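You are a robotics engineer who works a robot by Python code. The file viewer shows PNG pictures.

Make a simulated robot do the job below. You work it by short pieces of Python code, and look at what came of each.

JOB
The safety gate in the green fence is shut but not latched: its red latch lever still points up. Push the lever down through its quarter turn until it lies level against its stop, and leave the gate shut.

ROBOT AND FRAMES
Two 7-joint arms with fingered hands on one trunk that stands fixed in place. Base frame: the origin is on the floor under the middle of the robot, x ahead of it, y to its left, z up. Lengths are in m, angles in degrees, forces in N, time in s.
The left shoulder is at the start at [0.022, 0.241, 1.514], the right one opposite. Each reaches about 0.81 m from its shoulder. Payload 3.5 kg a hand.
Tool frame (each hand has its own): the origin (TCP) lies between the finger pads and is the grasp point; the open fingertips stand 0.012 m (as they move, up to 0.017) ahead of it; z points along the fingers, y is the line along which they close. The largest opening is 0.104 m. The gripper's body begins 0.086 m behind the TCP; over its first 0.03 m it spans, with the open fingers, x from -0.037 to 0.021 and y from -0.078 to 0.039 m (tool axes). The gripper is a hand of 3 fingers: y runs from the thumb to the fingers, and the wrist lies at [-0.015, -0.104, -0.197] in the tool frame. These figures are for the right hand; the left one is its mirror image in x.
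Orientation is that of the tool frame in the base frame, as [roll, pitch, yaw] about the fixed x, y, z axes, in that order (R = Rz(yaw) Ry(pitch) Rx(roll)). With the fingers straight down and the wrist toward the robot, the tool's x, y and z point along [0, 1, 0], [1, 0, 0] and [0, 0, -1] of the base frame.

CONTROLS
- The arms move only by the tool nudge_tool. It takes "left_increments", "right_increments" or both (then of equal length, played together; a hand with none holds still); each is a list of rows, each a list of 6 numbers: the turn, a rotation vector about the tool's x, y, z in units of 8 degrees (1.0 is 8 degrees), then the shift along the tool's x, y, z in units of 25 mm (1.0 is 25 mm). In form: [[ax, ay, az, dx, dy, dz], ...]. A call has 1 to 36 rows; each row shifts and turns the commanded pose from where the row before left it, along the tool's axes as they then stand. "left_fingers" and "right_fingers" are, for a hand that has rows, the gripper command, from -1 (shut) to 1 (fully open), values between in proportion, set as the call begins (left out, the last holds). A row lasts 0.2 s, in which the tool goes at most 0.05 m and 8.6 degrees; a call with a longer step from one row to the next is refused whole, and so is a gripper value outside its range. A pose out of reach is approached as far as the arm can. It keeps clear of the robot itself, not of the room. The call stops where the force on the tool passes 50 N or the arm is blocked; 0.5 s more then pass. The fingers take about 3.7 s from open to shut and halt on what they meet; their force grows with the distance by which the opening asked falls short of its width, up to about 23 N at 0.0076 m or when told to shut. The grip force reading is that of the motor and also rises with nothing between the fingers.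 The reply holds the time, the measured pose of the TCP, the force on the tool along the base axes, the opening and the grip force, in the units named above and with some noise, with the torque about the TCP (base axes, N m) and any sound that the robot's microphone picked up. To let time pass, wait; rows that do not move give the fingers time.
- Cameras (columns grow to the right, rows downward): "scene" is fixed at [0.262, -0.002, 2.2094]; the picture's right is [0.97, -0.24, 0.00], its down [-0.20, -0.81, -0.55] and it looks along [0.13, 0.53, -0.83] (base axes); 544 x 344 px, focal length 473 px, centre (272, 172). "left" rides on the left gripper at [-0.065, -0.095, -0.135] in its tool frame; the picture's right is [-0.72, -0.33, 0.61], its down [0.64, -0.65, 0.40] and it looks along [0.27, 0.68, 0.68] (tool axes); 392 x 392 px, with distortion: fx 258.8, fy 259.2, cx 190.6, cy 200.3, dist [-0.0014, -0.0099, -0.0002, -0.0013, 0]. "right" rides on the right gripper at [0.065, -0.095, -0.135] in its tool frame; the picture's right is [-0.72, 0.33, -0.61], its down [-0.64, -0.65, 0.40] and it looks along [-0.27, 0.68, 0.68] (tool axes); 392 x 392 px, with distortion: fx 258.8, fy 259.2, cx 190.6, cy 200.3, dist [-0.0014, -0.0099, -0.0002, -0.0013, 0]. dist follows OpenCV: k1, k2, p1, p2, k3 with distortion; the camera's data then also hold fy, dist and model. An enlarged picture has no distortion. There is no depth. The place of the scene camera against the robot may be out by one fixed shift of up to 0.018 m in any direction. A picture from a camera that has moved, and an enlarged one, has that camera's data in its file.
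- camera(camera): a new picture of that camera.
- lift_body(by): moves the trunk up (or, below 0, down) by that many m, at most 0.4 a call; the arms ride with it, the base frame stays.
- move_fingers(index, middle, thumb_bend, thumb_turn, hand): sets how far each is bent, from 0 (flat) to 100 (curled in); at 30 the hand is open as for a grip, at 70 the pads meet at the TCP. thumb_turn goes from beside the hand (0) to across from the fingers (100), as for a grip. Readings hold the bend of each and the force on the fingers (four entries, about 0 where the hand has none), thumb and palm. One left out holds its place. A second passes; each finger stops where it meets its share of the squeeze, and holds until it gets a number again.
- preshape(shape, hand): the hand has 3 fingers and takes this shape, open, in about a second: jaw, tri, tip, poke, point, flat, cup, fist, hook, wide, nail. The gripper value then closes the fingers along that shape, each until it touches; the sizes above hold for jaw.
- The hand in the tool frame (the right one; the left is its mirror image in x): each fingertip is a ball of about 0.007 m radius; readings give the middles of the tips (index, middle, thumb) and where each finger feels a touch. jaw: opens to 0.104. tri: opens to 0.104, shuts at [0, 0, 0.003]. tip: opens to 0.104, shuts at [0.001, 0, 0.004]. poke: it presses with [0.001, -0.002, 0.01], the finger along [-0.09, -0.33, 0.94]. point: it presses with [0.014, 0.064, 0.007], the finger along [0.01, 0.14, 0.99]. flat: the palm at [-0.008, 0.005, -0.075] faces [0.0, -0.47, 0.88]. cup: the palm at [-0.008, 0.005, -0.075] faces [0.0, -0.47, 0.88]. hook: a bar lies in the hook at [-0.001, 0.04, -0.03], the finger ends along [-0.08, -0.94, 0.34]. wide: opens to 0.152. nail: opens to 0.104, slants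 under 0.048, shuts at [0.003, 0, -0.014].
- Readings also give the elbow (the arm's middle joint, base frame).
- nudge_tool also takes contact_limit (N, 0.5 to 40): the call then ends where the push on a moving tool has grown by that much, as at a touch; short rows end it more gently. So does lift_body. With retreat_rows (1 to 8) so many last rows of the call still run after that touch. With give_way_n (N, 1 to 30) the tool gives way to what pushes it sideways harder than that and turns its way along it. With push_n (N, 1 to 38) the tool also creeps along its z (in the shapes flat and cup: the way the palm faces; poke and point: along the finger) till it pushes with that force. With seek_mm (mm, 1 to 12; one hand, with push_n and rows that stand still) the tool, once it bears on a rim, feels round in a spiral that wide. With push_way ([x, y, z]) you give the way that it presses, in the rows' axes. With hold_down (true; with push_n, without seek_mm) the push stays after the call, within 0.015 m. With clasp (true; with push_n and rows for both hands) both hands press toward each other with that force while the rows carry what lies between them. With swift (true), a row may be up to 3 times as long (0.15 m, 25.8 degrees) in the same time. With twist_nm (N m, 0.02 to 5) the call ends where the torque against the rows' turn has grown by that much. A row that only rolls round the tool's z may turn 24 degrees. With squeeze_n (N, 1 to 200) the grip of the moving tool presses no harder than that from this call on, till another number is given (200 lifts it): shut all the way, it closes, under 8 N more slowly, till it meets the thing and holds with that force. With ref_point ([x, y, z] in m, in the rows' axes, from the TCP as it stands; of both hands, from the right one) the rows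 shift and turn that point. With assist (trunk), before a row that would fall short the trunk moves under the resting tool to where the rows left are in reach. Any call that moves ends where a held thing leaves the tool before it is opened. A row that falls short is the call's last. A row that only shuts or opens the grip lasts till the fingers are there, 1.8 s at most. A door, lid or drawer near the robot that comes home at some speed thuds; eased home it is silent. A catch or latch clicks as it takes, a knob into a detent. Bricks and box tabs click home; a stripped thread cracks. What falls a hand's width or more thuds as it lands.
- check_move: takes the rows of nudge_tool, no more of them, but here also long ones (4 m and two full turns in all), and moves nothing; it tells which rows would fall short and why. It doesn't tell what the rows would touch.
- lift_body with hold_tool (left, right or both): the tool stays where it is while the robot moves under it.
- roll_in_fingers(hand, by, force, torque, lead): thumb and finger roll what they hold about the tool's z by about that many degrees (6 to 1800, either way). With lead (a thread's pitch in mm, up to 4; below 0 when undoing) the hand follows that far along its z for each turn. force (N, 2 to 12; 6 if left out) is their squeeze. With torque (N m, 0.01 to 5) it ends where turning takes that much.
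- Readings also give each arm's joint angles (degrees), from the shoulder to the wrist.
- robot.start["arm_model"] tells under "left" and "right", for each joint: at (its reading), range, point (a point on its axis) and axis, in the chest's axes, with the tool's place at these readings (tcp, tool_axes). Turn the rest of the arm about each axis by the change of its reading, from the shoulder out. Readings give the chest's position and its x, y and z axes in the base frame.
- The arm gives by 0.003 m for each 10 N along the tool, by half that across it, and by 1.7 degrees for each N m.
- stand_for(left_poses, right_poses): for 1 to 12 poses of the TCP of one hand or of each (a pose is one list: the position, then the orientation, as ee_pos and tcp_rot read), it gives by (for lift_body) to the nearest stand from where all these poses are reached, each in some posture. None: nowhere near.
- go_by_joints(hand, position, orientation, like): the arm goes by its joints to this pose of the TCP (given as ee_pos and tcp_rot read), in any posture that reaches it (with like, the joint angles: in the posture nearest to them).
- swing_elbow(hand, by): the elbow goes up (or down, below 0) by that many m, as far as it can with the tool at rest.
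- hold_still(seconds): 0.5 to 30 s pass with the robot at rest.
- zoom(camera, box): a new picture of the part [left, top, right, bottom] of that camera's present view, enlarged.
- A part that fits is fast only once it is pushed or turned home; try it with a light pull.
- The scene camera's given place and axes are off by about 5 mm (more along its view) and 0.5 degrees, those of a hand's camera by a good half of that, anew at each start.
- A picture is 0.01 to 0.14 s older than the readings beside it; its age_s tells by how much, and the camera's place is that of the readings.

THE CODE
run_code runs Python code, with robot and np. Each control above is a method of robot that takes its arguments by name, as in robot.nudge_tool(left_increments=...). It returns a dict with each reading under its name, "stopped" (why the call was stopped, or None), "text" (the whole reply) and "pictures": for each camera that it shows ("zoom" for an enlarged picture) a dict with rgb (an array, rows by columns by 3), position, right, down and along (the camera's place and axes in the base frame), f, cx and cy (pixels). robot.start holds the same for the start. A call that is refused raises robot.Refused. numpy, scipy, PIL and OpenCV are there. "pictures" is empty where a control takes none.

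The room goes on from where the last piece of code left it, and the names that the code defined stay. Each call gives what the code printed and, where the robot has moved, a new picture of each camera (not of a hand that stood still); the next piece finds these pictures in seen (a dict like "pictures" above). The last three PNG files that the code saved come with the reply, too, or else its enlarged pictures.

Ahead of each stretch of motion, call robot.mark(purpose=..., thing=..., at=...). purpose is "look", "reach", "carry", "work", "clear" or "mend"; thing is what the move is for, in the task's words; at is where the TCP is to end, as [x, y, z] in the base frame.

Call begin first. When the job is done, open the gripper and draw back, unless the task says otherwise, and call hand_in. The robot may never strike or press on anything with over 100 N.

Request:
begin()

```text
The code runs in /workdir/runs/start0.
time_s: 0.0
left_ee_pos: [0.3757, 0.4096, 1.5611]
left_tcp_rot: [-180.0, 0.0, 90.0]
left_wrist_force: [-0.2, 0.6, -0.3]
left_torque: [-0.02, -0.05, -0.01]
left_finger_gap: 0.1037
left_finger_force: 0.0
left_shape: jaw
left_bend: [30.0, 30.0, 30.0, 97.0]
left_finger forces: [0.0, 0.1, 0.0, 0.0, 0.0, 0.1]
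left_fingertips: [[-0.0059, 0.0579, 0.0023], [0.0108, 0.0586, 0.0042], [0.0009, -0.0585, 0.0026]]
left_joint angles: [4.5, 110.6, 28.6, 106.3, 105.1, -79.8, 25.6]
left_elbow: [0.0387, 0.5167, 1.6358]
right_ee_pos: [0.3476, 0.0098, 1.574]
right_tcp_rot: [179.9, 0.0, 89.9]
right_wrist_force: [-0.4, -0.9, -0.4]
right_torque: [0.02, -0.02, -0.01]
right_finger_gap: 0.1035
right_finger_force: 0.0
right_shape: jaw
right_bend: [30.0, 30.0, 30.0, 97.0]
right_finger forces: [0.0, 0.1, 0.0, 0.0, 0.0, 0.0]
right_fingertips: [[0.0064, 0.058, 0.0034], [-0.0107, 0.06, 0.0043], [-0.0003, -0.0595, 0.0014]]
right_joint angles: [144.3, 13.1, -95.1, 101.2, -73.9, 85.8, -93.2]
right_elbow: [0.202, -0.2797, 1.7559]
trunk travel left (down, up): [-0.608, 0.146]
chest position: [0.0017, 0.0009, 1.5145]
chest axes: [[1.0, -0.0002, -0.0048], [0.0002, 1.0, 0.0], [0.0048, 0.0, 1.0]]
at 0 s; pictures: scene, right, left
```

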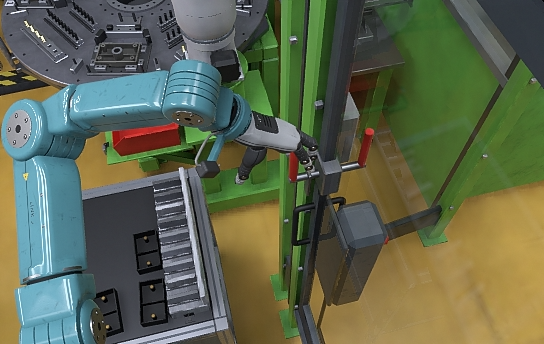

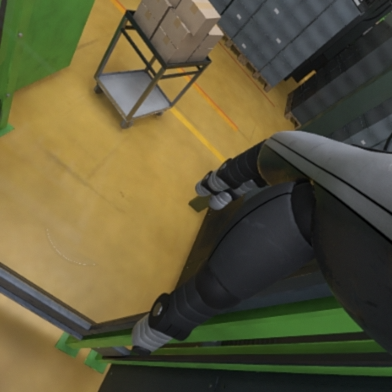

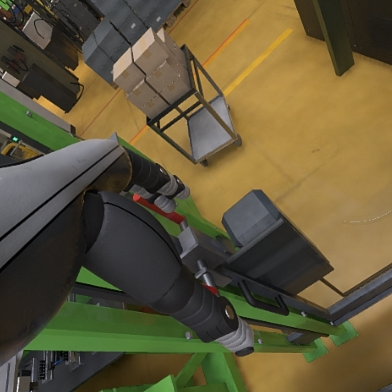

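```python
from PIL import Image
import json
print(robot.start.keys())
for k,p in robot.start['pictures'].items():
    print(k,{a:b for a,b in p.items() if a!='rgb'})
print(robot.start['arm_model'])
r=robot.zoom(camera='scene',box=[260,100,400,240])
Image.fromarray(r['pictures']['zoom']['rgb']).save('a.png')
z1=r['pictures']['zoom']
print({a:b for a,b in z1.items() if a!='rgb'}, z1['rgb'].shape)
r=robot.zoom(camera='left',box=[110,150,270,310])
z2=r['pictures']['zoom']
Image.fromarray(r['pictures']['zoom']['rgb']).save('b.png')
Image.fromarray(robot.start['pictures']['scene']['rgb']).resize((1632,1032),Image.LANCZOS).save('c.png')
```

```text
dict_keys(['stopped', 'text', 'time_s', 'left_ee_pos', 'left_tcp_rot', 'left_wrist_force', 'left_torque', 'left_finger_gap', 'left_finger_force', 'left_shape', 'left_bend', 'left_finger forces', 'left_fingertips', 'left_joint angles', 'left_elbow', 'right_ee_pos', 'right_tcp_rot', 'right_wrist_force', 'right_torque', 'right_finger_gap', 'right_finger_force', 'right_shape', 'right_bend', 'right_finger forces', 'right_fingertips', 'right_joint angles', 'right_elbow', 'trunk travel left (down, up)', 'chest position', 'chest axes', 'pictures', 'arm_model'])
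scene {'position': array([ 2.6200e-01, -2.0000e-03,  2.2094e+00]), 'right': array([ 0.9696, -0.2446,  0.    ]), 'down': array([-0.204 , -0.8087, -0.5517]), 'along': array([ 0.1349,  0.5349, -0.834 ]), 'f': 472.6, 'cx': 272.0, 'cy': 172.0, 'age_s': 0.079}
right {'position': array([0.2518, 0.0759, 1.709 ]), 'right': array([ 0.325 , -0.7192,  0.6141]), 'down': array([-0.6538, -0.64  , -0.4036]), 'along': array([ 0.6833, -0.2703, -0.6783]), 'f': 258.8, 'cx': 190.6, 'cy': 200.3, 'fy': 259.2, 'dist': array([-0.0014, -0.0099, -0.0002, -0.0013,  0.    ]), 'model': 'radial', 'age_s': 0.1}
left {'position': array([0.2816, 0.3445, 1.6951]), 'right': array([-0.3263, -0.7185, -0.6142]), 'down': array([-0.6521,  0.6414, -0.4041]), 'along': array([ 0.6843,  0.2687, -0.6779]), 'f': 258.8, 'cx': 190.6, 'cy': 200.3, 'fy': 259.2, 'dist': array([-0.0014, -0.0099, -0.0002, -0.0013,  0.    ]), 'model': 'radial', 'age_s': 0.104}
{'left': {'at': [4.54, 110.56, 28.6, 106.33, 105.07, -79.81, 25.57], 'range': [[-66.0, 170.0], [-23.0, 147.0], [-147.0, 147.0], [2.0, 144.0], [-164.0, 164.0], [-115.0, 115.0], [-172.0, 172.0]], 'point': [[0.02, 0.1735, 0.0], [0.02, 0.2405, 0.0], [0.0175, 0.3252, 0.0317], [0.0357, 0.5181, 0.1204], [0.1142, 0.5047, 0.1696], [0.2682, 0.4243, 0.2448], [0.3016, 0.4243, 0.201]], 'axis': [[0.0, -1.0, 0.0], [0.9969, 0.0, 0.0792], [0.0278, -0.9363, -0.3501], [0.5424, 0.3083, -0.7815], [-0.8136, 0.4246, -0.3971], [-0.3433, -0.9021, -0.2614], [-0.6058, 0.0, 0.7956]], 'slides': [False, False, False, False, False, False, False], 'tcp': [0.3737, 0.4092, 0.0481], 'tool_axes': [[-0.0001, 1.0, -0.0002], [1.0, 0.0001, 0.005], [0.005, -0.0002, -1.0]]}, 'right': {'at': [144.31, 13.13, -95.06, 101.23, -73.92, 85.8, -93.21], 'range': [[-66.0, 170.0], [-23.0, 147.0], [-147.0, 147.0], [2.0, 144.0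], [-164.0, 164.0], [-115.0, 115.0], [-172.0, 172.0]], 'point': [[0.02, -0.1735, 0.0], [0.02, -0.2405, 0.0], [0.0714, -0.2611, 0.0716], [0.1972, -0.2811, 0.2423], [0.2223, -0.1934, 0.2632], [0.2392, -0.0049, 0.2586], [0.2725, -0.0049, 0.2148]], 'axis': [[0.0, -1.0, 0.0], [0.8122, 0.0, -0.5834], [0.5682, -0.2271, 0.7909], [-0.7973, 0.0859, 0.5974], [0.0891, 0.9957, -0.0243], [-0.7944, 0.0563, -0.6048], [0.6057, -0.0001, -0.7957]], 'slides': [False, False, False, False, False, False, False], 'tcp': [0.3446, 0.0102, 0.0619], 'tool_axes': [[0.0003, 1.0, 0.0001], [1.0, -0.0003, 0.0049], [0.0049, 0.0001, -1.0]]}}
{'position': array([ 2.6200e-01, -2.0000e-03,  2.2094e+00]), 'right': array([ 0.9696, -0.2446,  0.    ]), 'down': array([-0.204 , -0.8087, -0.5517]), 'along': array([ 0.1349,  0.5349, -0.834 ]), 'f': 1161.2, 'cx': 129.5, 'cy': 176.9, 'age_s': 0.079} (344, 544, 3)
at 0 s; pictures: a.png, b.png, c.png
```

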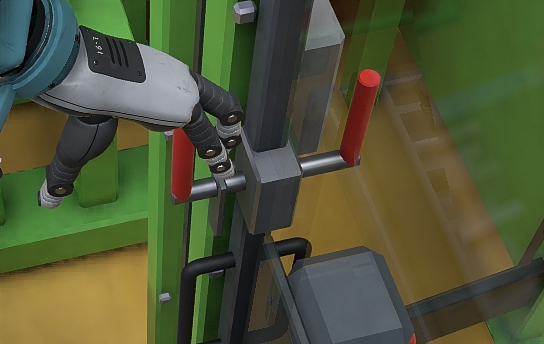

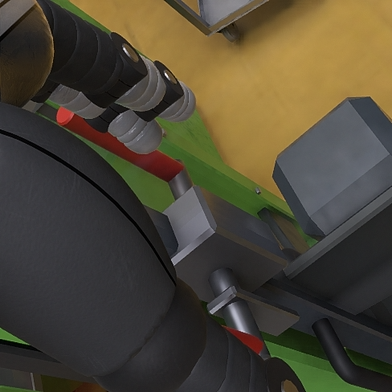

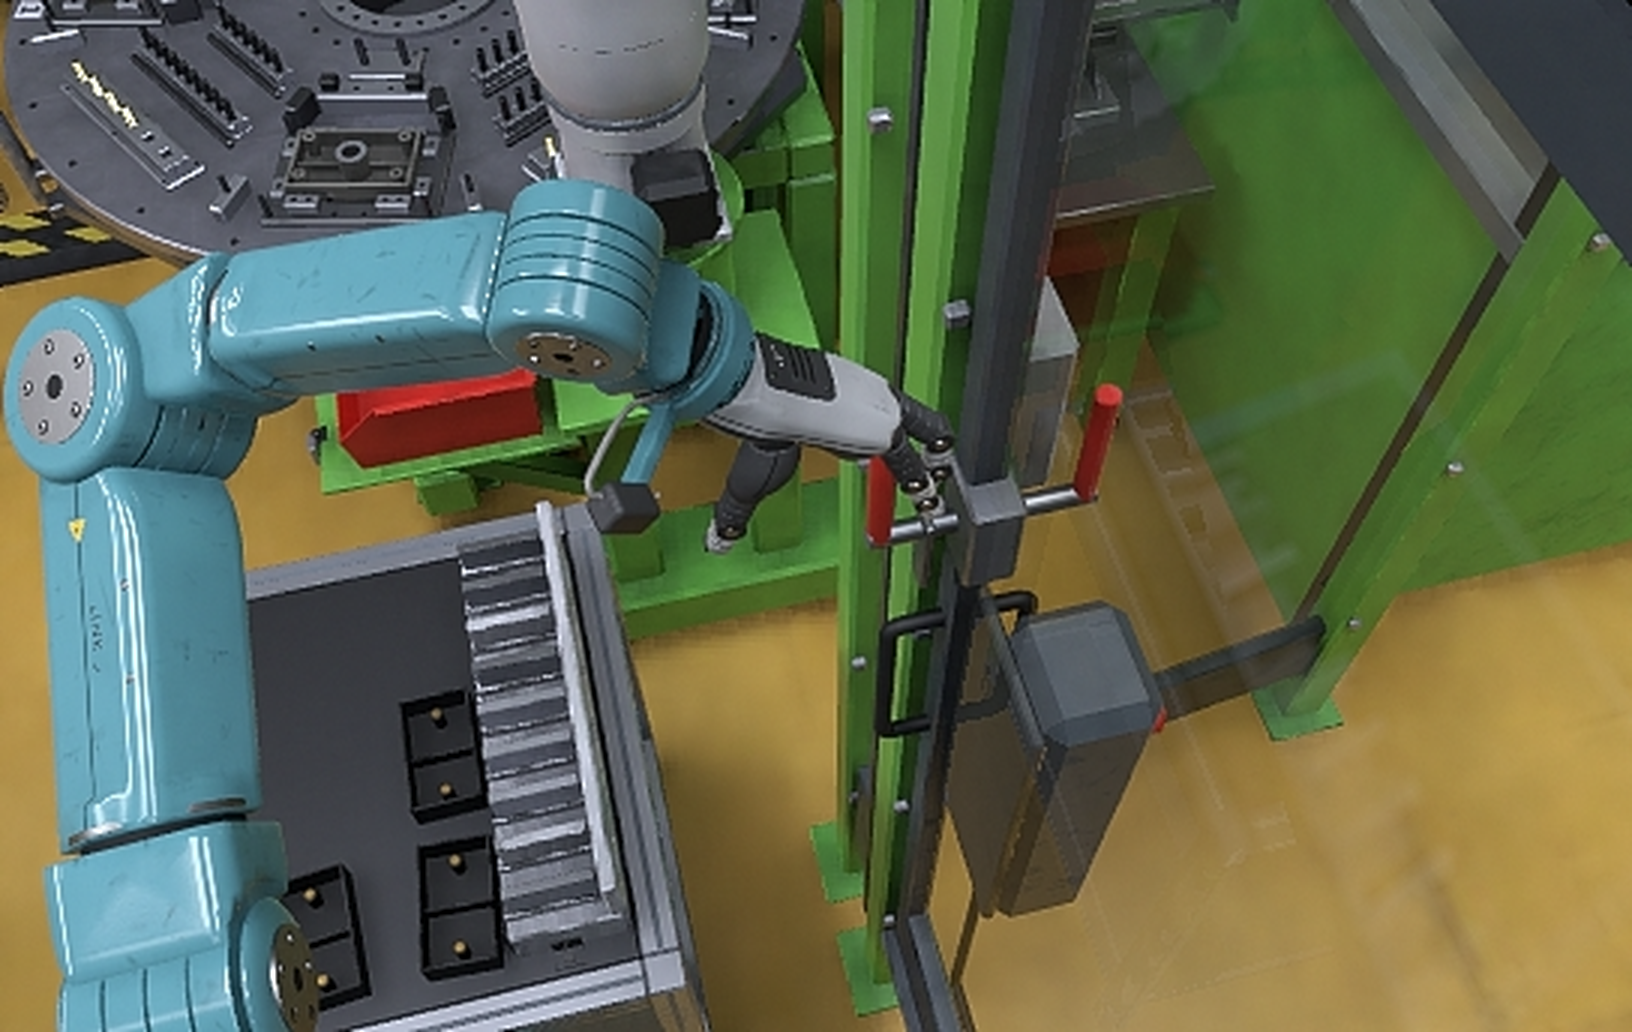

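```python
def Z(cam,box,name,scale=2):
    r=robot.zoom(camera=cam,box=box); z=r['pictures']['zoom']
    im=Image.fromarray(z['rgb']); im=im.resize((im.width*scale,im.height*scale),Image.LANCZOS); im.save(name)
    print(name,{a:b for a,b in z.items() if a!='rgb'}, z['rgb'].shape)
    return z
zs=Z('scene',[275,122,385,202],'a.png')
zl=Z('left',[120,180,250,310],'b.png')
zl2=Z('left',[165,235,245,315],'c.png')
```

```text
a.png {'position': array([ 2.6200e-01, -2.0000e-03,  2.2094e+00]), 'right': array([ 0.9696, -0.2446,  0.    ]), 'down': array([-0.204 , -0.8087, -0.5517]), 'along': array([ 0.1349,  0.5349, -0.834 ]), 'f': 2032.0, 'cx': 22.6, 'cy': 215.0, 'age_s': 0.079} (344, 544, 3)
b.png {'position': array([0.2816, 0.3445, 1.6951]), 'right': array([-0.3263, -0.7185, -0.6142]), 'down': array([-0.6521,  0.6414, -0.4041]), 'along': array([ 0.6843,  0.2687, -0.6779]), 'f': 779.7, 'cx': 212.4, 'cy': 61.2, 'age_s': 0.104} (392, 392, 3)
c.png {'position': array([0.2816, 0.3445, 1.6951]), 'right': array([-0.3263, -0.7185, -0.6142]), 'down': array([-0.6521,  0.6414, -0.4041]), 'along': array([ 0.6843,  0.2687, -0.6779]), 'f': 1265.8, 'cx': 125.2, 'cy': -169.4, 'age_s': 0.104} (392, 392, 3)
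at 0 s; pictures: a.png, b.png, c.png
```

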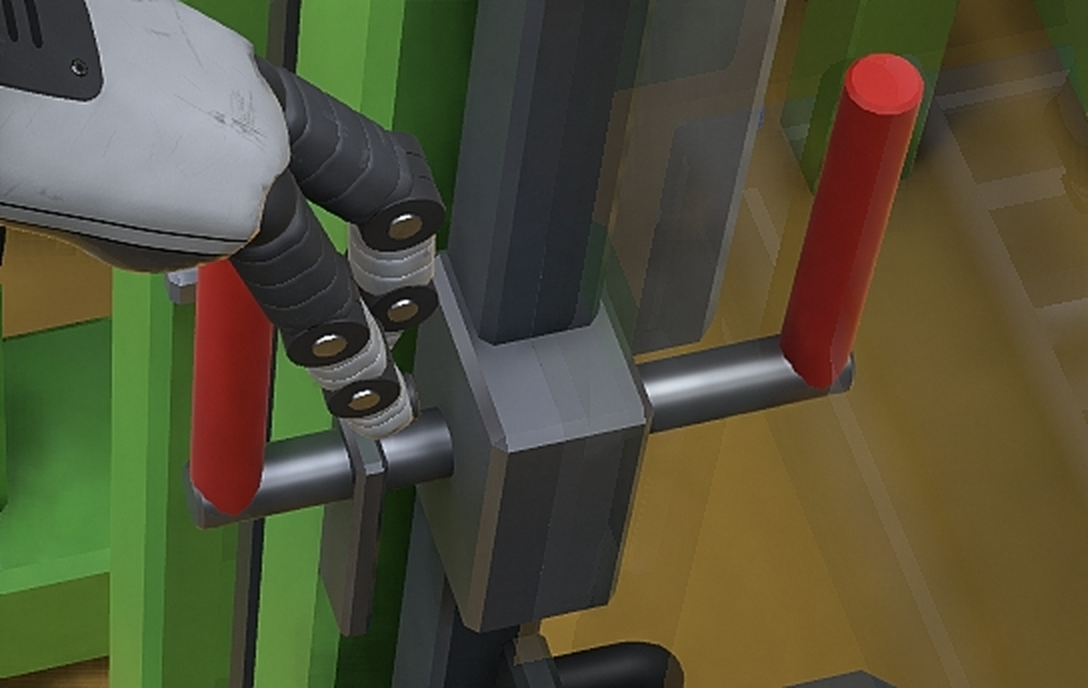

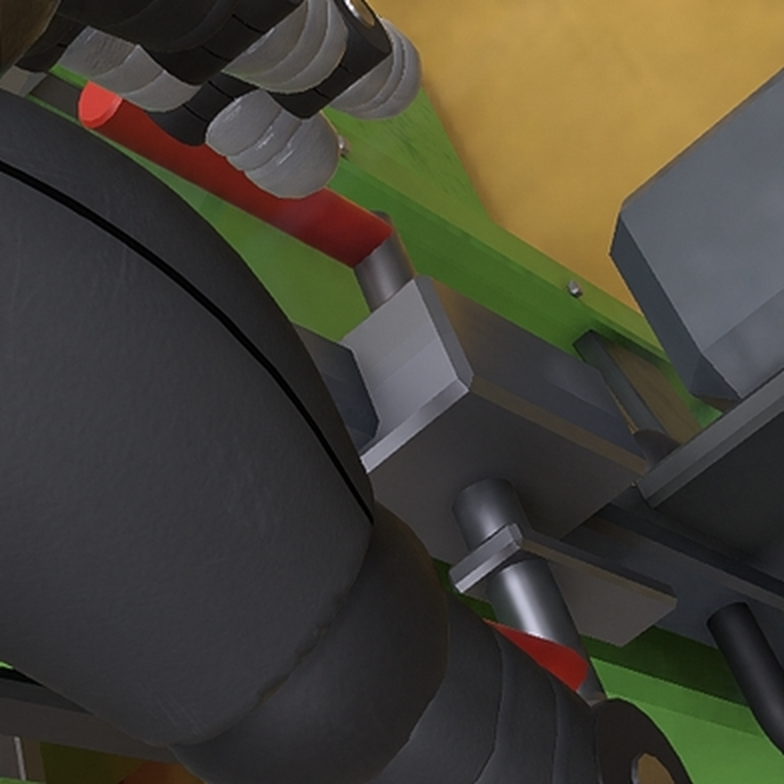

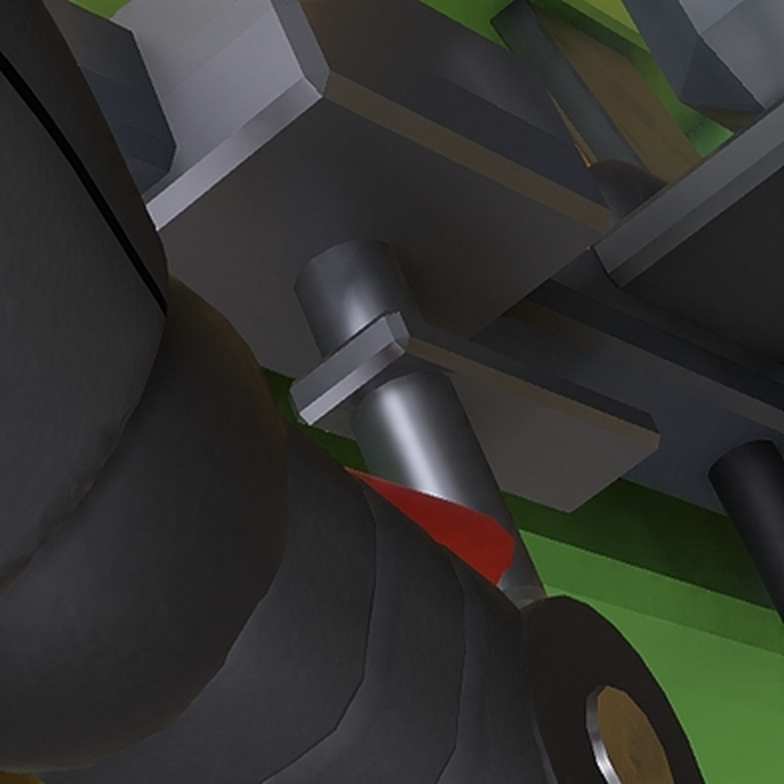

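```python
def ray(c,u,v):
    d=np.array(c['along'])+(u-c['cx'])/c['f']*np.array(c['right'])+(v-c['cy'])/c.get('fy',c['f'])*np.array(c['down'])
    return np.array(c['position']),d/np.linalg.norm(d)
def tri(*rs):
    A=np.zeros((3,3));b=np.zeros(3)
    for p,d in rs:
        M=np.eye(3)-np.outer(d,d);A+=M;b+=M@p
    x=np.linalg.solve(A,b)
    return x,[float(np.linalg.norm(np.cross(x-p,d))) for p,d in rs]
def proj(c,X):
    d=np.array(X)-c['position']; z=d@c['along']
    return np.array([c['cx']+c['f']*(d@c['right'])/z, c['cy']+c.get('fy',c['f'])*(d@c['down'])/z])
def r2(c,u,v,s=2): return ray(c,(u+.5)/s-.5,(v+.5)/s-.5)
np.set_printoptions(precision=4,suppress=True)
for n,a,b in [('far top',(884,84),(99,104)),('house corner',(503,448),(468,383)),('house far corner',(646,420),(418,279)),('tongue top',(373,468),(518,535)),('tongue bot',(352,632),(675,600)),('far red base -y',(822,388),(391,230)),('near red base -y',(233,516),(587,668))]:
    print(n,*tri(r2(zs,*a),r2(zl,*b)))
zr=Z('right',[0,250,392,392],'a.png')
zl3=Z('left',[60,130,340,392],'b.png',3)
zs3=Z('scene',[250,130,450,344],'c.png',3)
```

```text
far top [0.5906 0.5129 1.4746] [0.00148258344523131, 0.0014825834452311492]
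house corner [0.494  0.4785 1.4102] [0.0008729568297719651, 0.0008729568297722103]
house far corner [0.5297 0.4791 1.4092] [0.00023149375994664314, 0.0002314937599468724]
tongue top [0.469  0.4958 1.384 ] [0.0014376370155249217, 0.0014376370155249141]
tongue bot [0.4688 0.4962 1.307 ] [0.0008726905981452775, 0.0008726905981453955]
far red base -y [0.5893 0.5018 1.3667] [0.0013156882526428847, 0.001315688252643029]
near red base -y [0.4342 0.4959 1.3771] [0.0006822319828884187, 0.0006822319828883422]
a.png {'position': array([0.2518, 0.0759, 1.709 ]), 'right': array([ 0.325 , -0.7192,  0.6141]), 'down': array([-0.6538, -0.64  , -0.4036]), 'along': array([ 0.6833, -0.2703, -0.6783]), 'f': 254.8, 'cx': 189.6, 'cy': 188.8, 'age_s': 0.1} (392, 392, 3)
b.png {'position': array([0.2816, 0.3445, 1.6951]), 'right': array([-0.3263, -0.7185, -0.6142]), 'down': array([-0.6521,  0.6414, -0.4041]), 'along': array([ 0.6843,  0.2687, -0.6779]), 'f': 359.0, 'cx': 181.9, 'cy': 110.5, 'age_s': 0.104} (392, 392, 3)
c.png {'position': array([ 0.262 , -0.002 ,  2.2094]), 'right': array([ 0.9696, -0.2446,  0.    ]), 'down': array([-0.204 , -0.8087, -0.5517]), 'along': array([ 0.1349,  0.5349, -0.834 ]), 'f': 759.6, 'cx': 146.6, 'cy': 67.5, 'age_s': 0.079} (344, 544, 3)
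at 0 s; pictures: a.png, b.png, c.png
```

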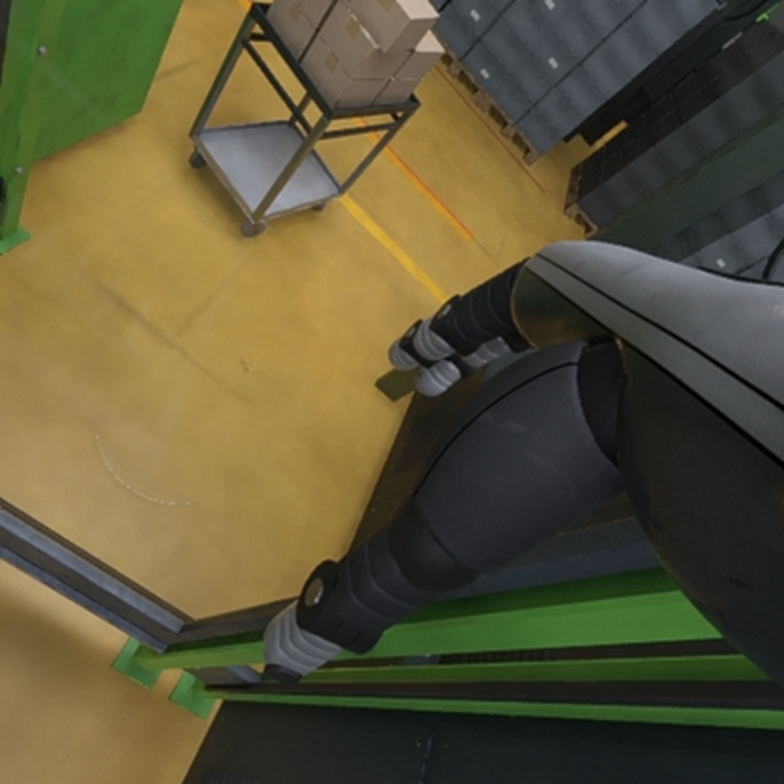

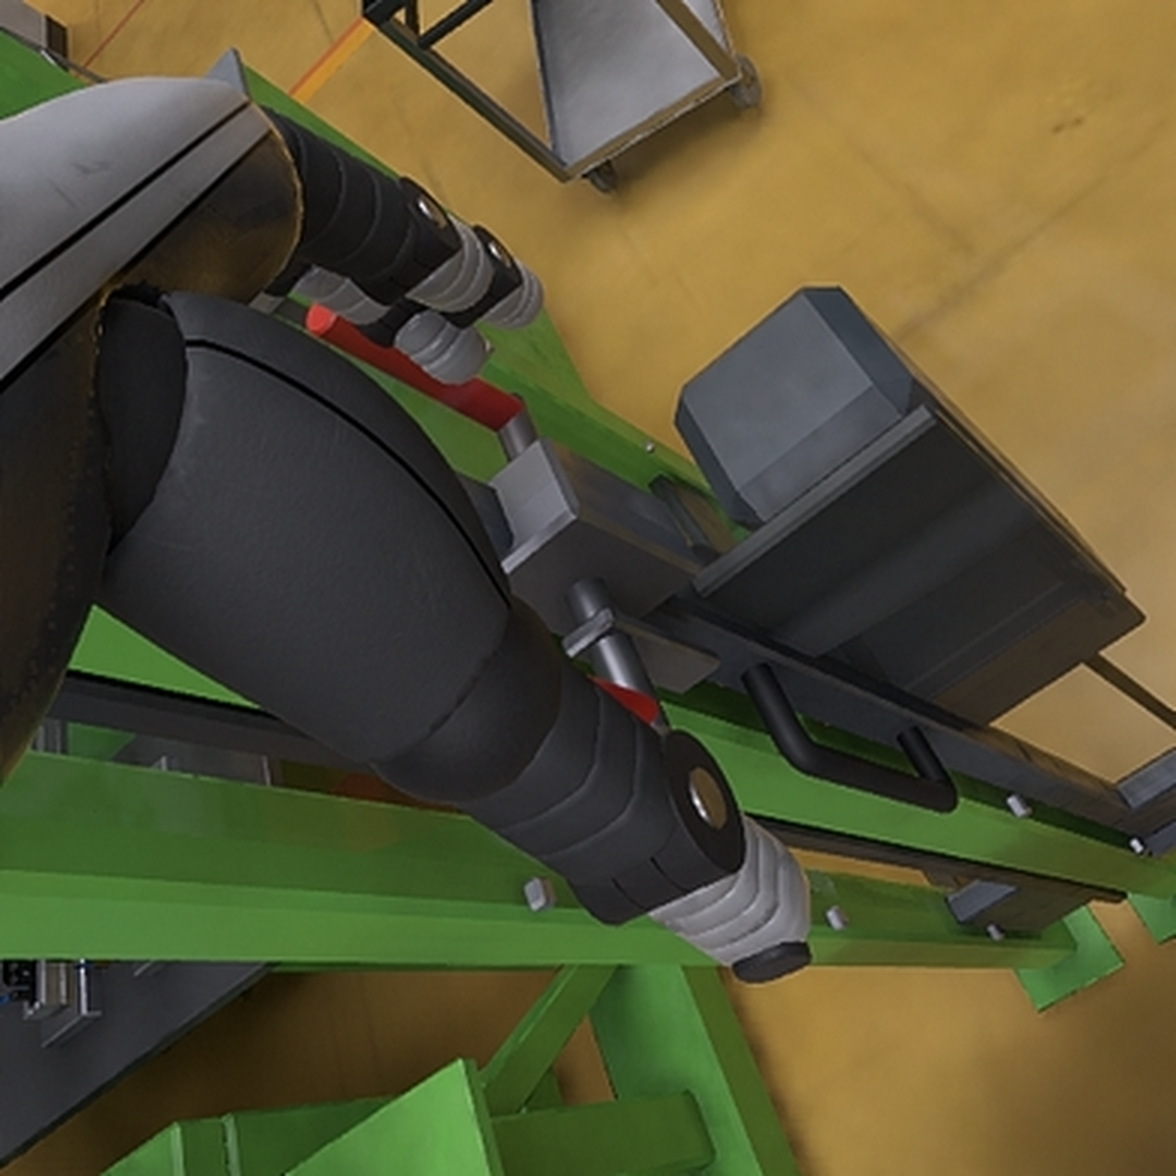

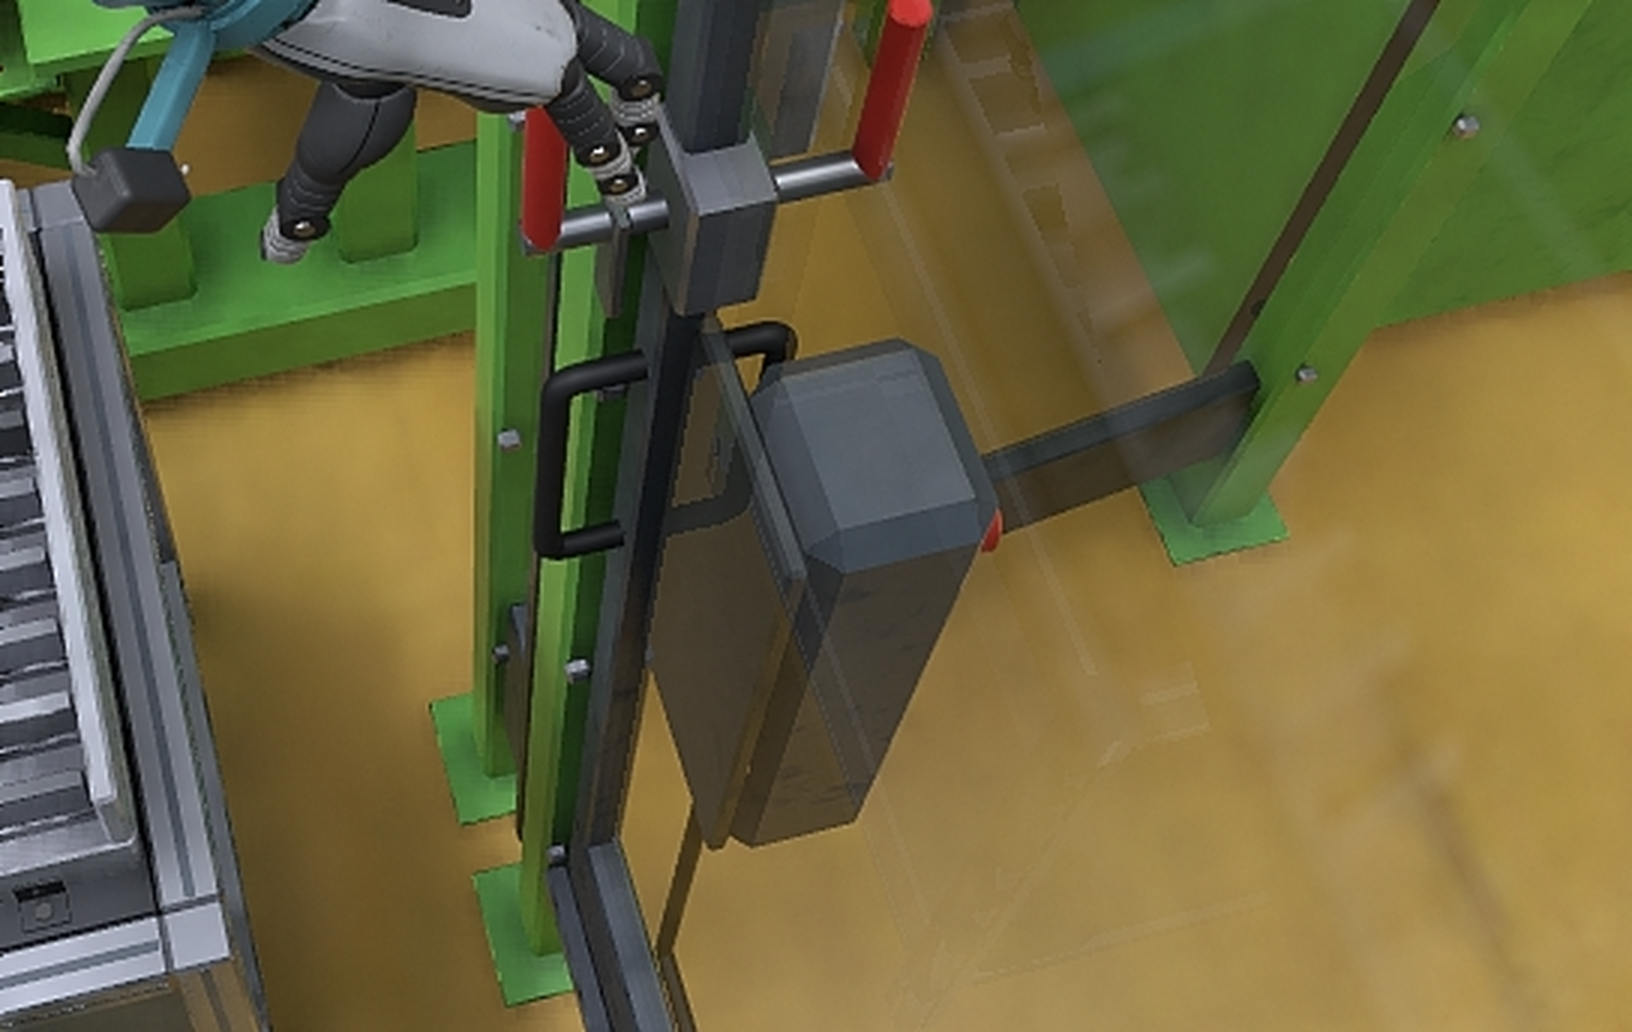

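```python
from scipy.spatial.transform import Rotation as Ro, Slerp
from PIL import ImageDraw
S=robot.start
def pose(r): return np.array(r['left_ee_pos']),Ro.from_euler('xyz',r['left_tcp_rot'],degrees=True)
p0,R0=pose(S)
zh=Z('scene',[225,125,335,200],'a.png',2)
im=Image.open('a.png');d=ImageDraw.Draw(im)
for t in S['left_fingertips']:
    X=p0+R0.apply(t);u,v=(proj(zh,X)+.5)*2-.5
    rr=0.007*zh['f']*2/((X-zh['position'])@zh['along'])
    d.ellipse([u-rr,v-rr,u+rr,v+rr],outline='yellow')
im.save('a.png')
def rows_from(poses):
    rows=[]
    for (pa,Ra),(pb,Rb) in zip(poses[:-1],poses[1:]):
        rv=(Ra.inv()*Rb).as_rotvec(degrees=True)/8
        dv=Ra.inv().apply(pb-pa)/0.025
        rows.append([float(x) for x in np.r_[rv,dv]])
    return rows
def line(a,b,n):
    s=Slerp([0,1],Ro.concatenate([a[1],b[1]]))
    return [(a[0]+(b[0]-a[0])*t,s(t)) for t in np.linspace(0,1,n+1)]
def arc(a,piv,ang,n):
    out=[]
    for t in np.linspace(0,ang,n+1):
        Q=Ro.from_euler('x',t,degrees=True); out.append((piv+Q.apply(a[0]-piv),Q*a[1]))
    return out
piv=np.array([0.434,0.510,1.368])
Rh=Ro.from_matrix(np.array([[0,0,-1],[0,1,0],[1,0,0]]).T)
for tilt in (0,15,30):
    Rg=Ro.from_euler('y',tilt,degrees=True)*Rh
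    g=piv+np.array([0.004,0,0.082]); pre=g-0.06*Rg.apply([0,0,1])
    P=line((p0,R0),(pre,Rg),16)+line((pre,Rg),(g,Rg),3)[1:]+arc((g,Rg),piv,92,12)[1:]
    r=robot.check_move(left_increments=rows_from(P)); print(tilt,r['text'])
```

```text
a.png {'position': array([ 0.262 , -0.002 ,  2.2094]), 'right': array([ 0.9696, -0.2446,  0.    ]), 'down': array([-0.204 , -0.8087, -0.5517]), 'along': array([ 0.1349,  0.5349, -0.834 ]), 'f': 2167.5, 'cx': 235.3, 'cy': 215.6, 'age_s': 0.079} (344, 544, 3)
0 every row is in reach
left fingertips at the last pose, as now bent (base frame): [[0.441, 0.42, 1.423], [0.442, 0.437, 1.424], [0.44, 0.43, 1.306]]
15 left hand would fall short: row 16 (row 16: joint 4 at its end (1 is at the shoulder); short by 0.007 m and 7.0 degrees; another posture of the arm reaches the last pose; with assist the robot looks for a place from which the rows are in reach)
left fingertips at the last pose, as now bent (base frame): [[0.442, 0.421, 1.423], [0.439, 0.438, 1.424], [0.44, 0.431, 1.306]]
30 every row is in reach
left fingertips at the last pose, as now bent (base frame): [[0.444, 0.422, 1.423], [0.436, 0.438, 1.424], [0.44, 0.431, 1.306]]
at 0 s; pictures: scene, a.png
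```

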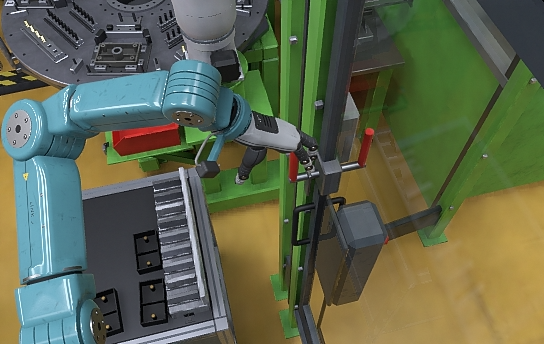

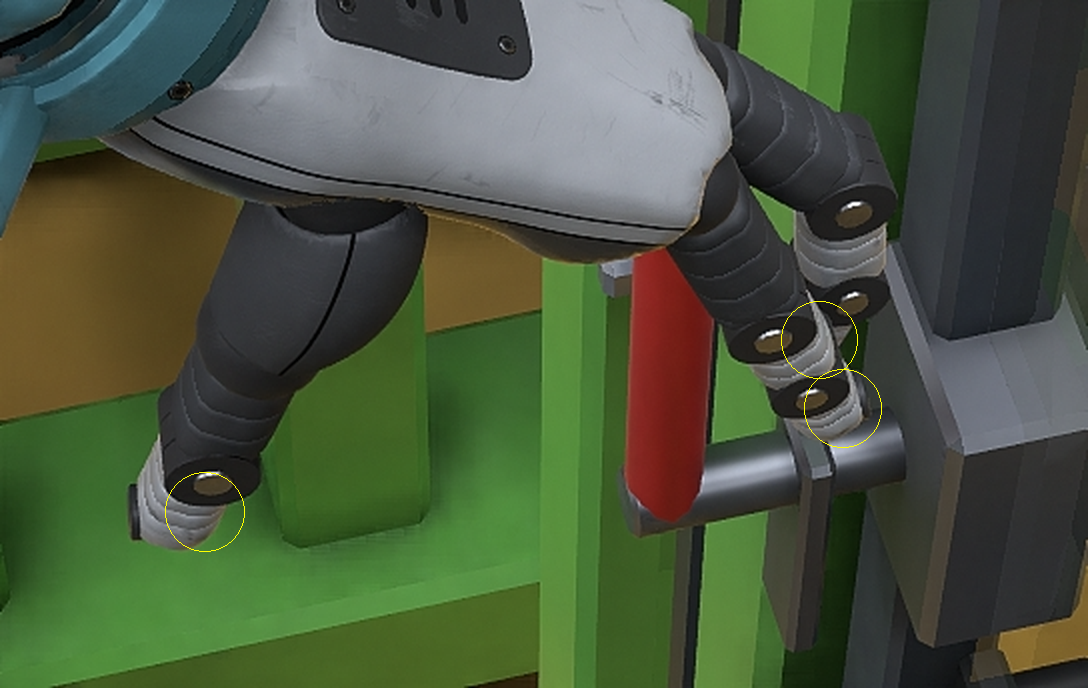

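```python
def prof(n,ramp=0.2):
    t=(np.arange(n)+.5)/n; v=np.minimum(1,np.minimum(t,1-t)/ramp+0.15); return np.r_[0,np.cumsum(v)]/v.sum()
def sline(a,b,n,ramp=0.2):
    s=Slerp([0,1],Ro.concatenate([a[1],b[1]]))
    return [(a[0]+(b[0]-a[0])*t,s(min(t,1))) for t in prof(n,ramp)]
Rg=Ro.from_euler('y',30,degrees=True)*Rh
piv=np.array([0.436,0.510,1.368])
g=piv+np.array([0.004,0,0.083]); pre=g-0.06*Rg.apply([0,0,1])
P=sline((p0,R0),(pre,Rg),17)
pts=np.array([[x,y,z] for x in(-0.024,0.028) for y in(-0.068,-0.03,0,0.03,0.074) for z in(-0.129,-0.06,0.015)]+[[-0.085,-0.095,-0.115]])
for p,R in P:
    W=p+R.apply(pts); zc=np.clip(W[:,2],1.368,1.475)
    dl=np.sqrt((W[:,0]-piv[0])**2+(W[:,1]-piv[1])**2+(W[:,2]-zc)**2).min()
    w=p+R.apply([0.015,-0.104,-0.197])
    print(p,round(W[:,0].max(),3),round(dl,3),w,round(np.linalg.norm(w-[0.022,0.241,1.514]),3))
rows=rows_from(P); print(max(np.linalg.norm(r[:3])*8 for r in rows))
print(robot.check_move(left_increments=rows_from(P+line((pre,Rg),(g,Rg),3)[1:]+arc((g,Rg),piv,94,13)[1:]))['text'])
```

```text
[0.3757 0.4096 1.5611] 0.45 0.102 [0.2717 0.4246 1.7581] 0.395
[0.376  0.4117 1.5595] 0.451 0.099 [0.2683 0.4269 1.7544] 0.391
[0.3765 0.4157 1.5562] 0.453 0.092 [0.2615 0.4309 1.747 ] 0.384
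[0.3772 0.4218 1.5513] 0.455 0.082 [0.2517 0.436  1.7354] 0.374
[0.3781 0.4287 1.5458] 0.457 0.071 [0.2412 0.4403 1.7218] 0.362
[0.3789 0.4356 1.5403] 0.458 0.061 [0.2314 0.443  1.7078] 0.35
[0.3797 0.4425 1.5348] 0.458 0.053 [0.2227 0.4442 1.6935] 0.337
[0.3806 0.4494 1.5293] 0.457 0.046 [0.2151 0.4441 1.679 ] 0.325
[0.3814 0.4563 1.5238] 0.454 0.042 [0.2087 0.4427 1.6646] 0.313
[0.3823 0.4633 1.5183] 0.451 0.041 [0.2037 0.4402 1.6502] 0.302
[0.3831 0.4702 1.5128] 0.448 0.045 [0.2001 0.4367 1.6362] 0.291
[0.384  0.4771 1.5073] 0.443 0.046 [0.198  0.4323 1.6225] 0.282
[0.3848 0.484  1.5018] 0.438 0.042 [0.1976 0.4274 1.6094] 0.273
[0.3857 0.4909 1.4963] 0.432 0.038 [0.1987 0.4219 1.5969] 0.266
[0.3865 0.4978 1.4908] 0.425 0.036 [0.2014 0.4162 1.5851] 0.261
[0.3873 0.5039 1.4859] 0.419 0.034 [0.205  0.4111 1.5755] 0.257
[0.3878 0.5079 1.4826] 0.415 0.031 [0.2082 0.4077 1.5694] 0.256
[0.388 0.51  1.481] 0.413 0.03 [0.2099 0.406  1.5665] 0.256
7.182036826368023
every row is in reach
left fingertips at the last pose, as now bent (base frame): [[0.445, 0.419, 1.42], [0.437, 0.435, 1.422], [0.441, 0.432, 1.303]]
at 0 s; pictures: scene
```

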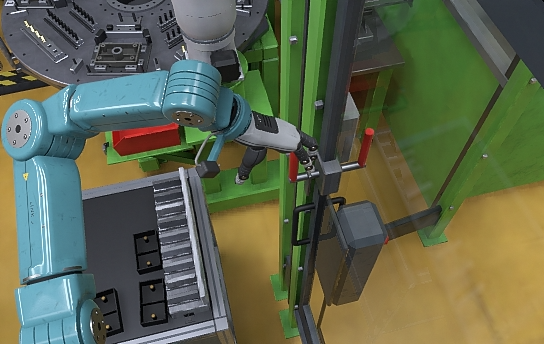

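```python
robot.mark(purpose='reach',thing='red latch lever',at=[float(x) for x in g])
r=robot.nudge_tool(left_increments=rows,left_fingers=0.6)
print(r['text'])
cmd=P[-1]
zs_b=Z('scene',[265,112,385,202],'a.png')
zl_b=Z('left',[140,160,392,392],'b.png',3)
```

```text
time_s: 3.8
left_ee_pos: [0.3884, 0.5098, 1.4813]
left_tcp_rot: [179.7, 60.0, 179.7]
left_wrist_force: [0.4, -0.1, -0.2]
left_torque: [0.01, 0.03, 0.01]
left_finger_gap: 0.0846
left_finger_force: 0.1
left_shape: jaw
left_bend: [38.0, 38.0, 37.0, 98.0]
left_finger forces: [0.0, 0.0, 0.1, 0.0, 0.0, 0.0]
left_fingertips: [[-0.0054, 0.0493, 0.0037], [0.0112, 0.0485, 0.004], [-0.0004, -0.0486, 0.0038]]
left_joint angles: [9.3, 47.8, 33.0, 139.7, 18.8, -104.3, 103.3]
left_elbow: [0.0746, 0.4751, 1.3306]
right_ee_pos: [0.3476, 0.0097, 1.5741]
right_tcp_rot: [179.9, 0.0, 89.9]
right_wrist_force: [0.7, -0.8, 0.1]
right_torque: [-0.03, 0.0, 0.03]
right_finger_gap: 0.1035
right_finger_force: 0.2
right_shape: jaw
right_bend: [30.0, 30.0, 30.0, 97.0]
right_finger forces: [0.1, 0.0, 0.1, 0.0, 0.1, 0.0]
right_fingertips: [[0.0064, 0.058, 0.0034], [-0.0107, 0.06, 0.0043], [-0.0003, -0.0595, 0.0014]]
right_joint angles: [144.3, 13.1, -95.1, 101.4, -74.0, 85.7, -93.1]
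right_elbow: [0.202, -0.2797, 1.7559]
left joints allow a turn about the tool's z of: [90.0, -50.0]
trunk travel left (down, up): [-0.608, 0.146]
chest position: [0.0017, -0.0003, 1.5157]
chest axes: [[1.0, 0.0, -0.0047], [0.0, 1.0, 0.0], [0.0047, 0.0, 1.0]]
a.png {'position': array([ 0.262 , -0.002 ,  2.2094]), 'right': array([ 0.9696, -0.2446,  0.    ]), 'down': array([-0.204 , -0.8087, -0.5517]), 'along': array([ 0.1349,  0.5349, -0.834 ]), 'f': 1806.3, 'cx': 69.4, 'cy': 229.3, 'age_s': 0.1} (344, 544, 3)
b.png {'position': array([0.3025, 0.4145, 1.6039]), 'right': array([ 0.8898, -0.3277,  0.3177]), 'down': array([ 0.0305, -0.6518, -0.7578]), 'along': array([ 0.4554,  0.6839, -0.57  ]), 'f': 396.0, 'cx': 77.4, 'cy': 77.7, 'age_s': 0.091} (392, 392, 3)
at 4 s; pictures: scene, left, a.png, b.png
```

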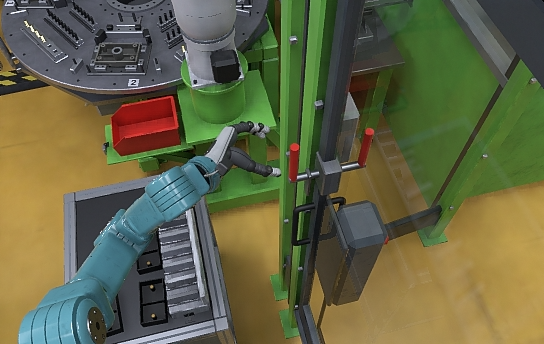

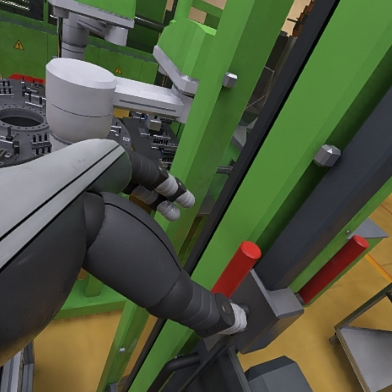

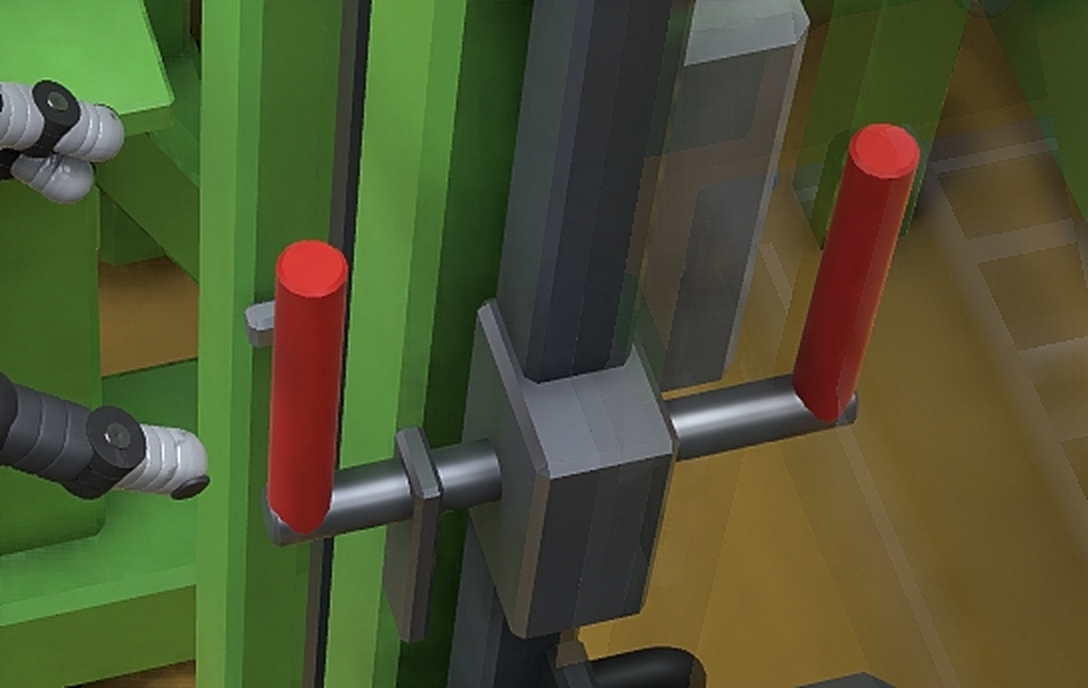

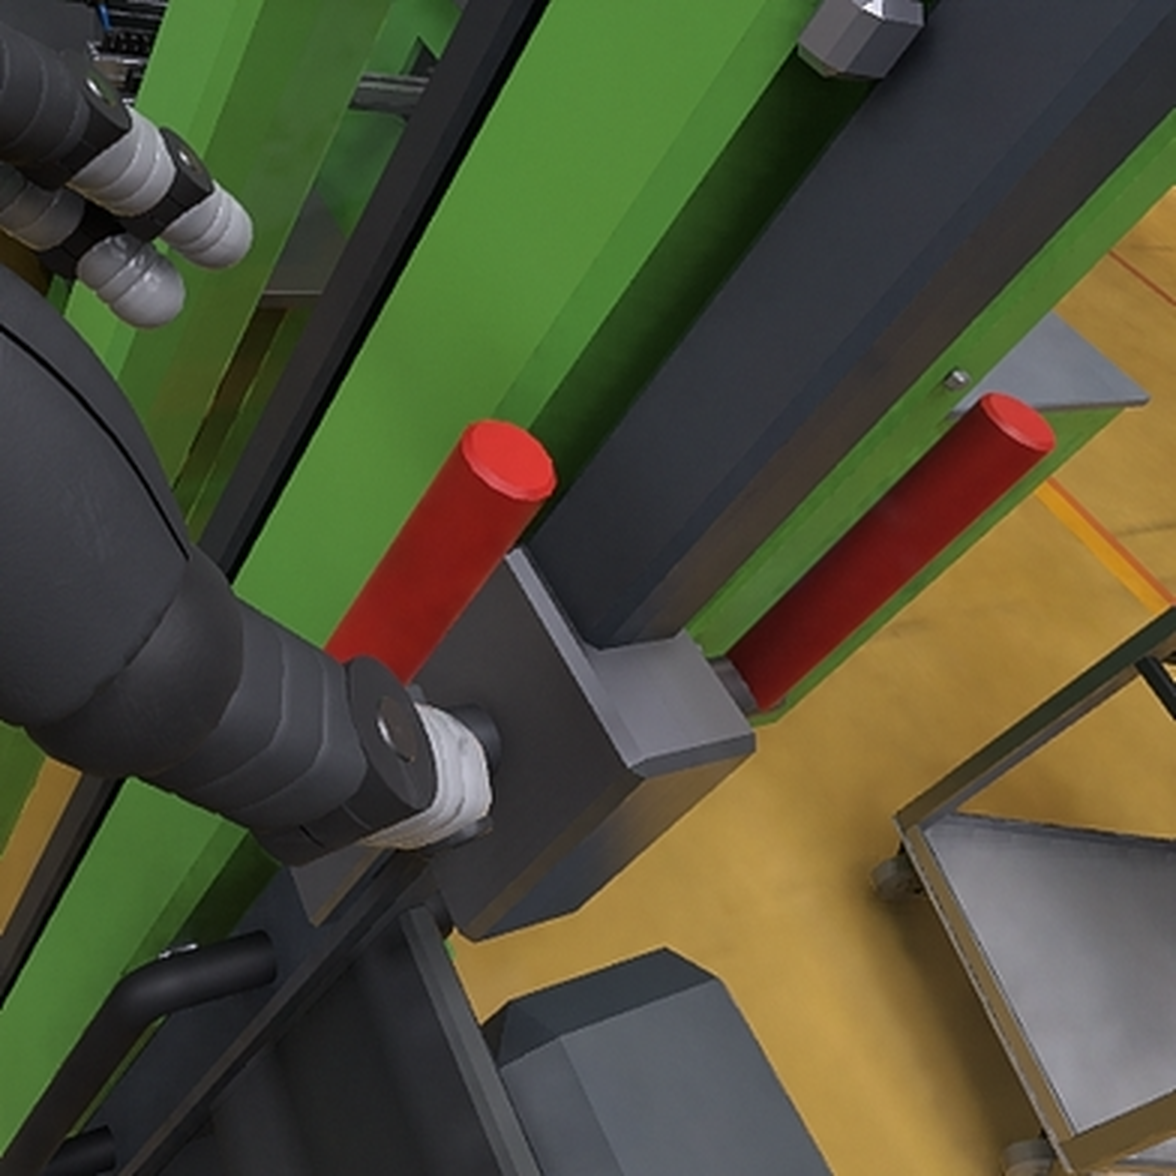

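```python
from scipy.optimize import least_squares
obs={
'near top':[(zs_b,312,267,2),(zl_b,509,458,3)],
'far top':[(zs_b,885,150,2),(zl,99,104,2),(zl_b,1018,422,3)],
'hc':[(zs_b,546,474,2),(zl,468,383,2),(zl_b,636,770,3)],
'hfc':[(zs_b,672,451,2),(zl,418,279,2),(zl_b,753,741,3)],
'hlc':[(zs_b,487,304,2),(zl_b,514,552,3)],
'hb':[(zs_b,522,635,2),(zl,643,470,2),(zl_b,470,937,3)],
'tb':[(zs_b,412,639,2),(zl,675,600,2),(zl_b,317,923,3)],
'tt':[(zs_b,428,493,2),(zl,518,535,2)],
'tt2':[(zs_b,409,431,2),(zl,455,582,2)],
'nb':[(zs_b,304,535,2),(zl,587,668,2)],
}
X0={}
for n,o in obs.items():
    X0[n],e=tri(*[r2(*a) for a in o]); print(n,X0[n],np.array(e))
p1,R1=pose(r)
tips=[p1+R1.apply(t) for t in r['left_fingertips']]
for t in tips: print((proj(zs_b,t)+.5)*2-.5,(proj(zl_b,t)+.5)*3-.5)
known=[(tips[0],zs_b,94,134,2),(tips[1],zs_b,66,174,2),(tips[2],zs_b,176,461,2),(tips[0],zl_b,217,233,3),(tips[1],zl_b,150,292,3)]
names=list(obs)
def pj(c,X,q):
    sc=c['position'][2]>2
    dt,dr=(q[0:3],q[3:6]) if sc else (q[6:9],q[9:12])
    M=np.array([c['right'],c['down'],c['along']]); d=Ro.from_rotvec(dr).apply(M@(X-c['position'])+dt)
    return np.array([c['cx']+c['f']*d[0]/d[2],c['cy']+c['f']*d[1]/d[2]]),d[2]
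def res(q):
    out=list(q[0:3]/0.008)+list(q[3:6]/0.008)+list(q[6:9]/0.003)+list(q[9:12]/0.005)
    for i,n in enumerate(names):
        X=q[12+3*i:15+3*i]
        for c,u,v,s in obs[n]:
            uv,z=pj(c,X,q); out+=list((uv-(np.array([u,v])+.5)/s+.5)*z/c['f']/(0.0008 if n!='nb' else 0.004))
    for X,c,u,v,s in known:
        uv,z=pj(c,X,q); out+=list((uv-(np.array([u,v])+.5)/s+.5)*z/c['f']/0.0015)
    return np.array(out)
sol=least_squares(res,np.r_[np.zeros(12),np.concatenate([X0[n] for n in names])]); q=sol.x
print(q[:12],sol.cost)
X={n:q[12+3*i:15+3*i] for i,n in enumerate(names)}
for n in names: print(n,X[n])
def onplane(c,u,v,s,ax,val,x0):
    f=lambda Y: np.r_[(pj(c,Y,q)[0]-(np.array([u,v])+.5)/s+.5),(Y[ax]-val)*1e4]
    return least_squares(f,x0).x
for uv in [(272,519),(370,494),(490,468),(680,429),(850,399)]:
    print(uv,onplane(zs_b,*uv,2,1,X['near top'][1],piv))
```

```text
near top [0.4371 0.5131 1.4756] [0.001 0.001]
far top [0.5924 0.5148 1.472 ] [0.0017 0.002  0.0009]
hc [0.4972 0.4832 1.4026] [0.0011 0.0028 0.0018]
hfc [0.5325 0.483  1.403 ] [0.0009 0.0025 0.0019]
hlc [0.4977 0.5405 1.4025] [0.0011 0.0011]
hb [0.4978 0.4831 1.3189] [0.0007 0.002  0.0014]
tb [0.4721 0.5021 1.295 ] [0.0012 0.0027 0.002 ]
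tt [0.4681 0.495  1.3856] [0.0013 0.0013]
tt2 [0.4694 0.5168 1.3839] [0.0013 0.0013]
nb [0.4334 0.4951 1.3787] [0.0007 0.0007]
[104.3526 143.2069] [212.3045 229.6924]
[ 75.2916 186.542 ] [148.4437 292.5617]
[191.427  465.4577] [437.9023 784.4534]
[-0.0032  0.0033  0.0002  0.0063  0.0002  0.0033  0.0001 -0.0001  0.0023
  0.002  -0.0017 -0.0001] 6.4520325946131685
near top [0.44   0.5129 1.4726]
far top [0.5944 0.5142 1.4708]
hc [0.5004 0.4836 1.3978]
hfc [0.5356 0.4831 1.3991]
hlc [0.5009 0.54   1.399 ]
hb [0.5016 0.4838 1.3115]
tb [0.4763 0.504  1.2848]
tt [0.4742 0.5009 1.3711]
tt2 [0.4755 0.5234 1.3694]
nb [0.4399 0.5031 1.36  ]
(272, 519) [0.4334 0.5129 1.3555]
(370, 494) [0.4618 0.5129 1.3578]
(490, 468) [0.4969 0.5129 1.3581]
(680, 429) [0.5533 0.5129 1.3575]
(850, 399) [0.605  0.5129 1.3543]
at 4 s; pictures: none, as the robot has not moved
```

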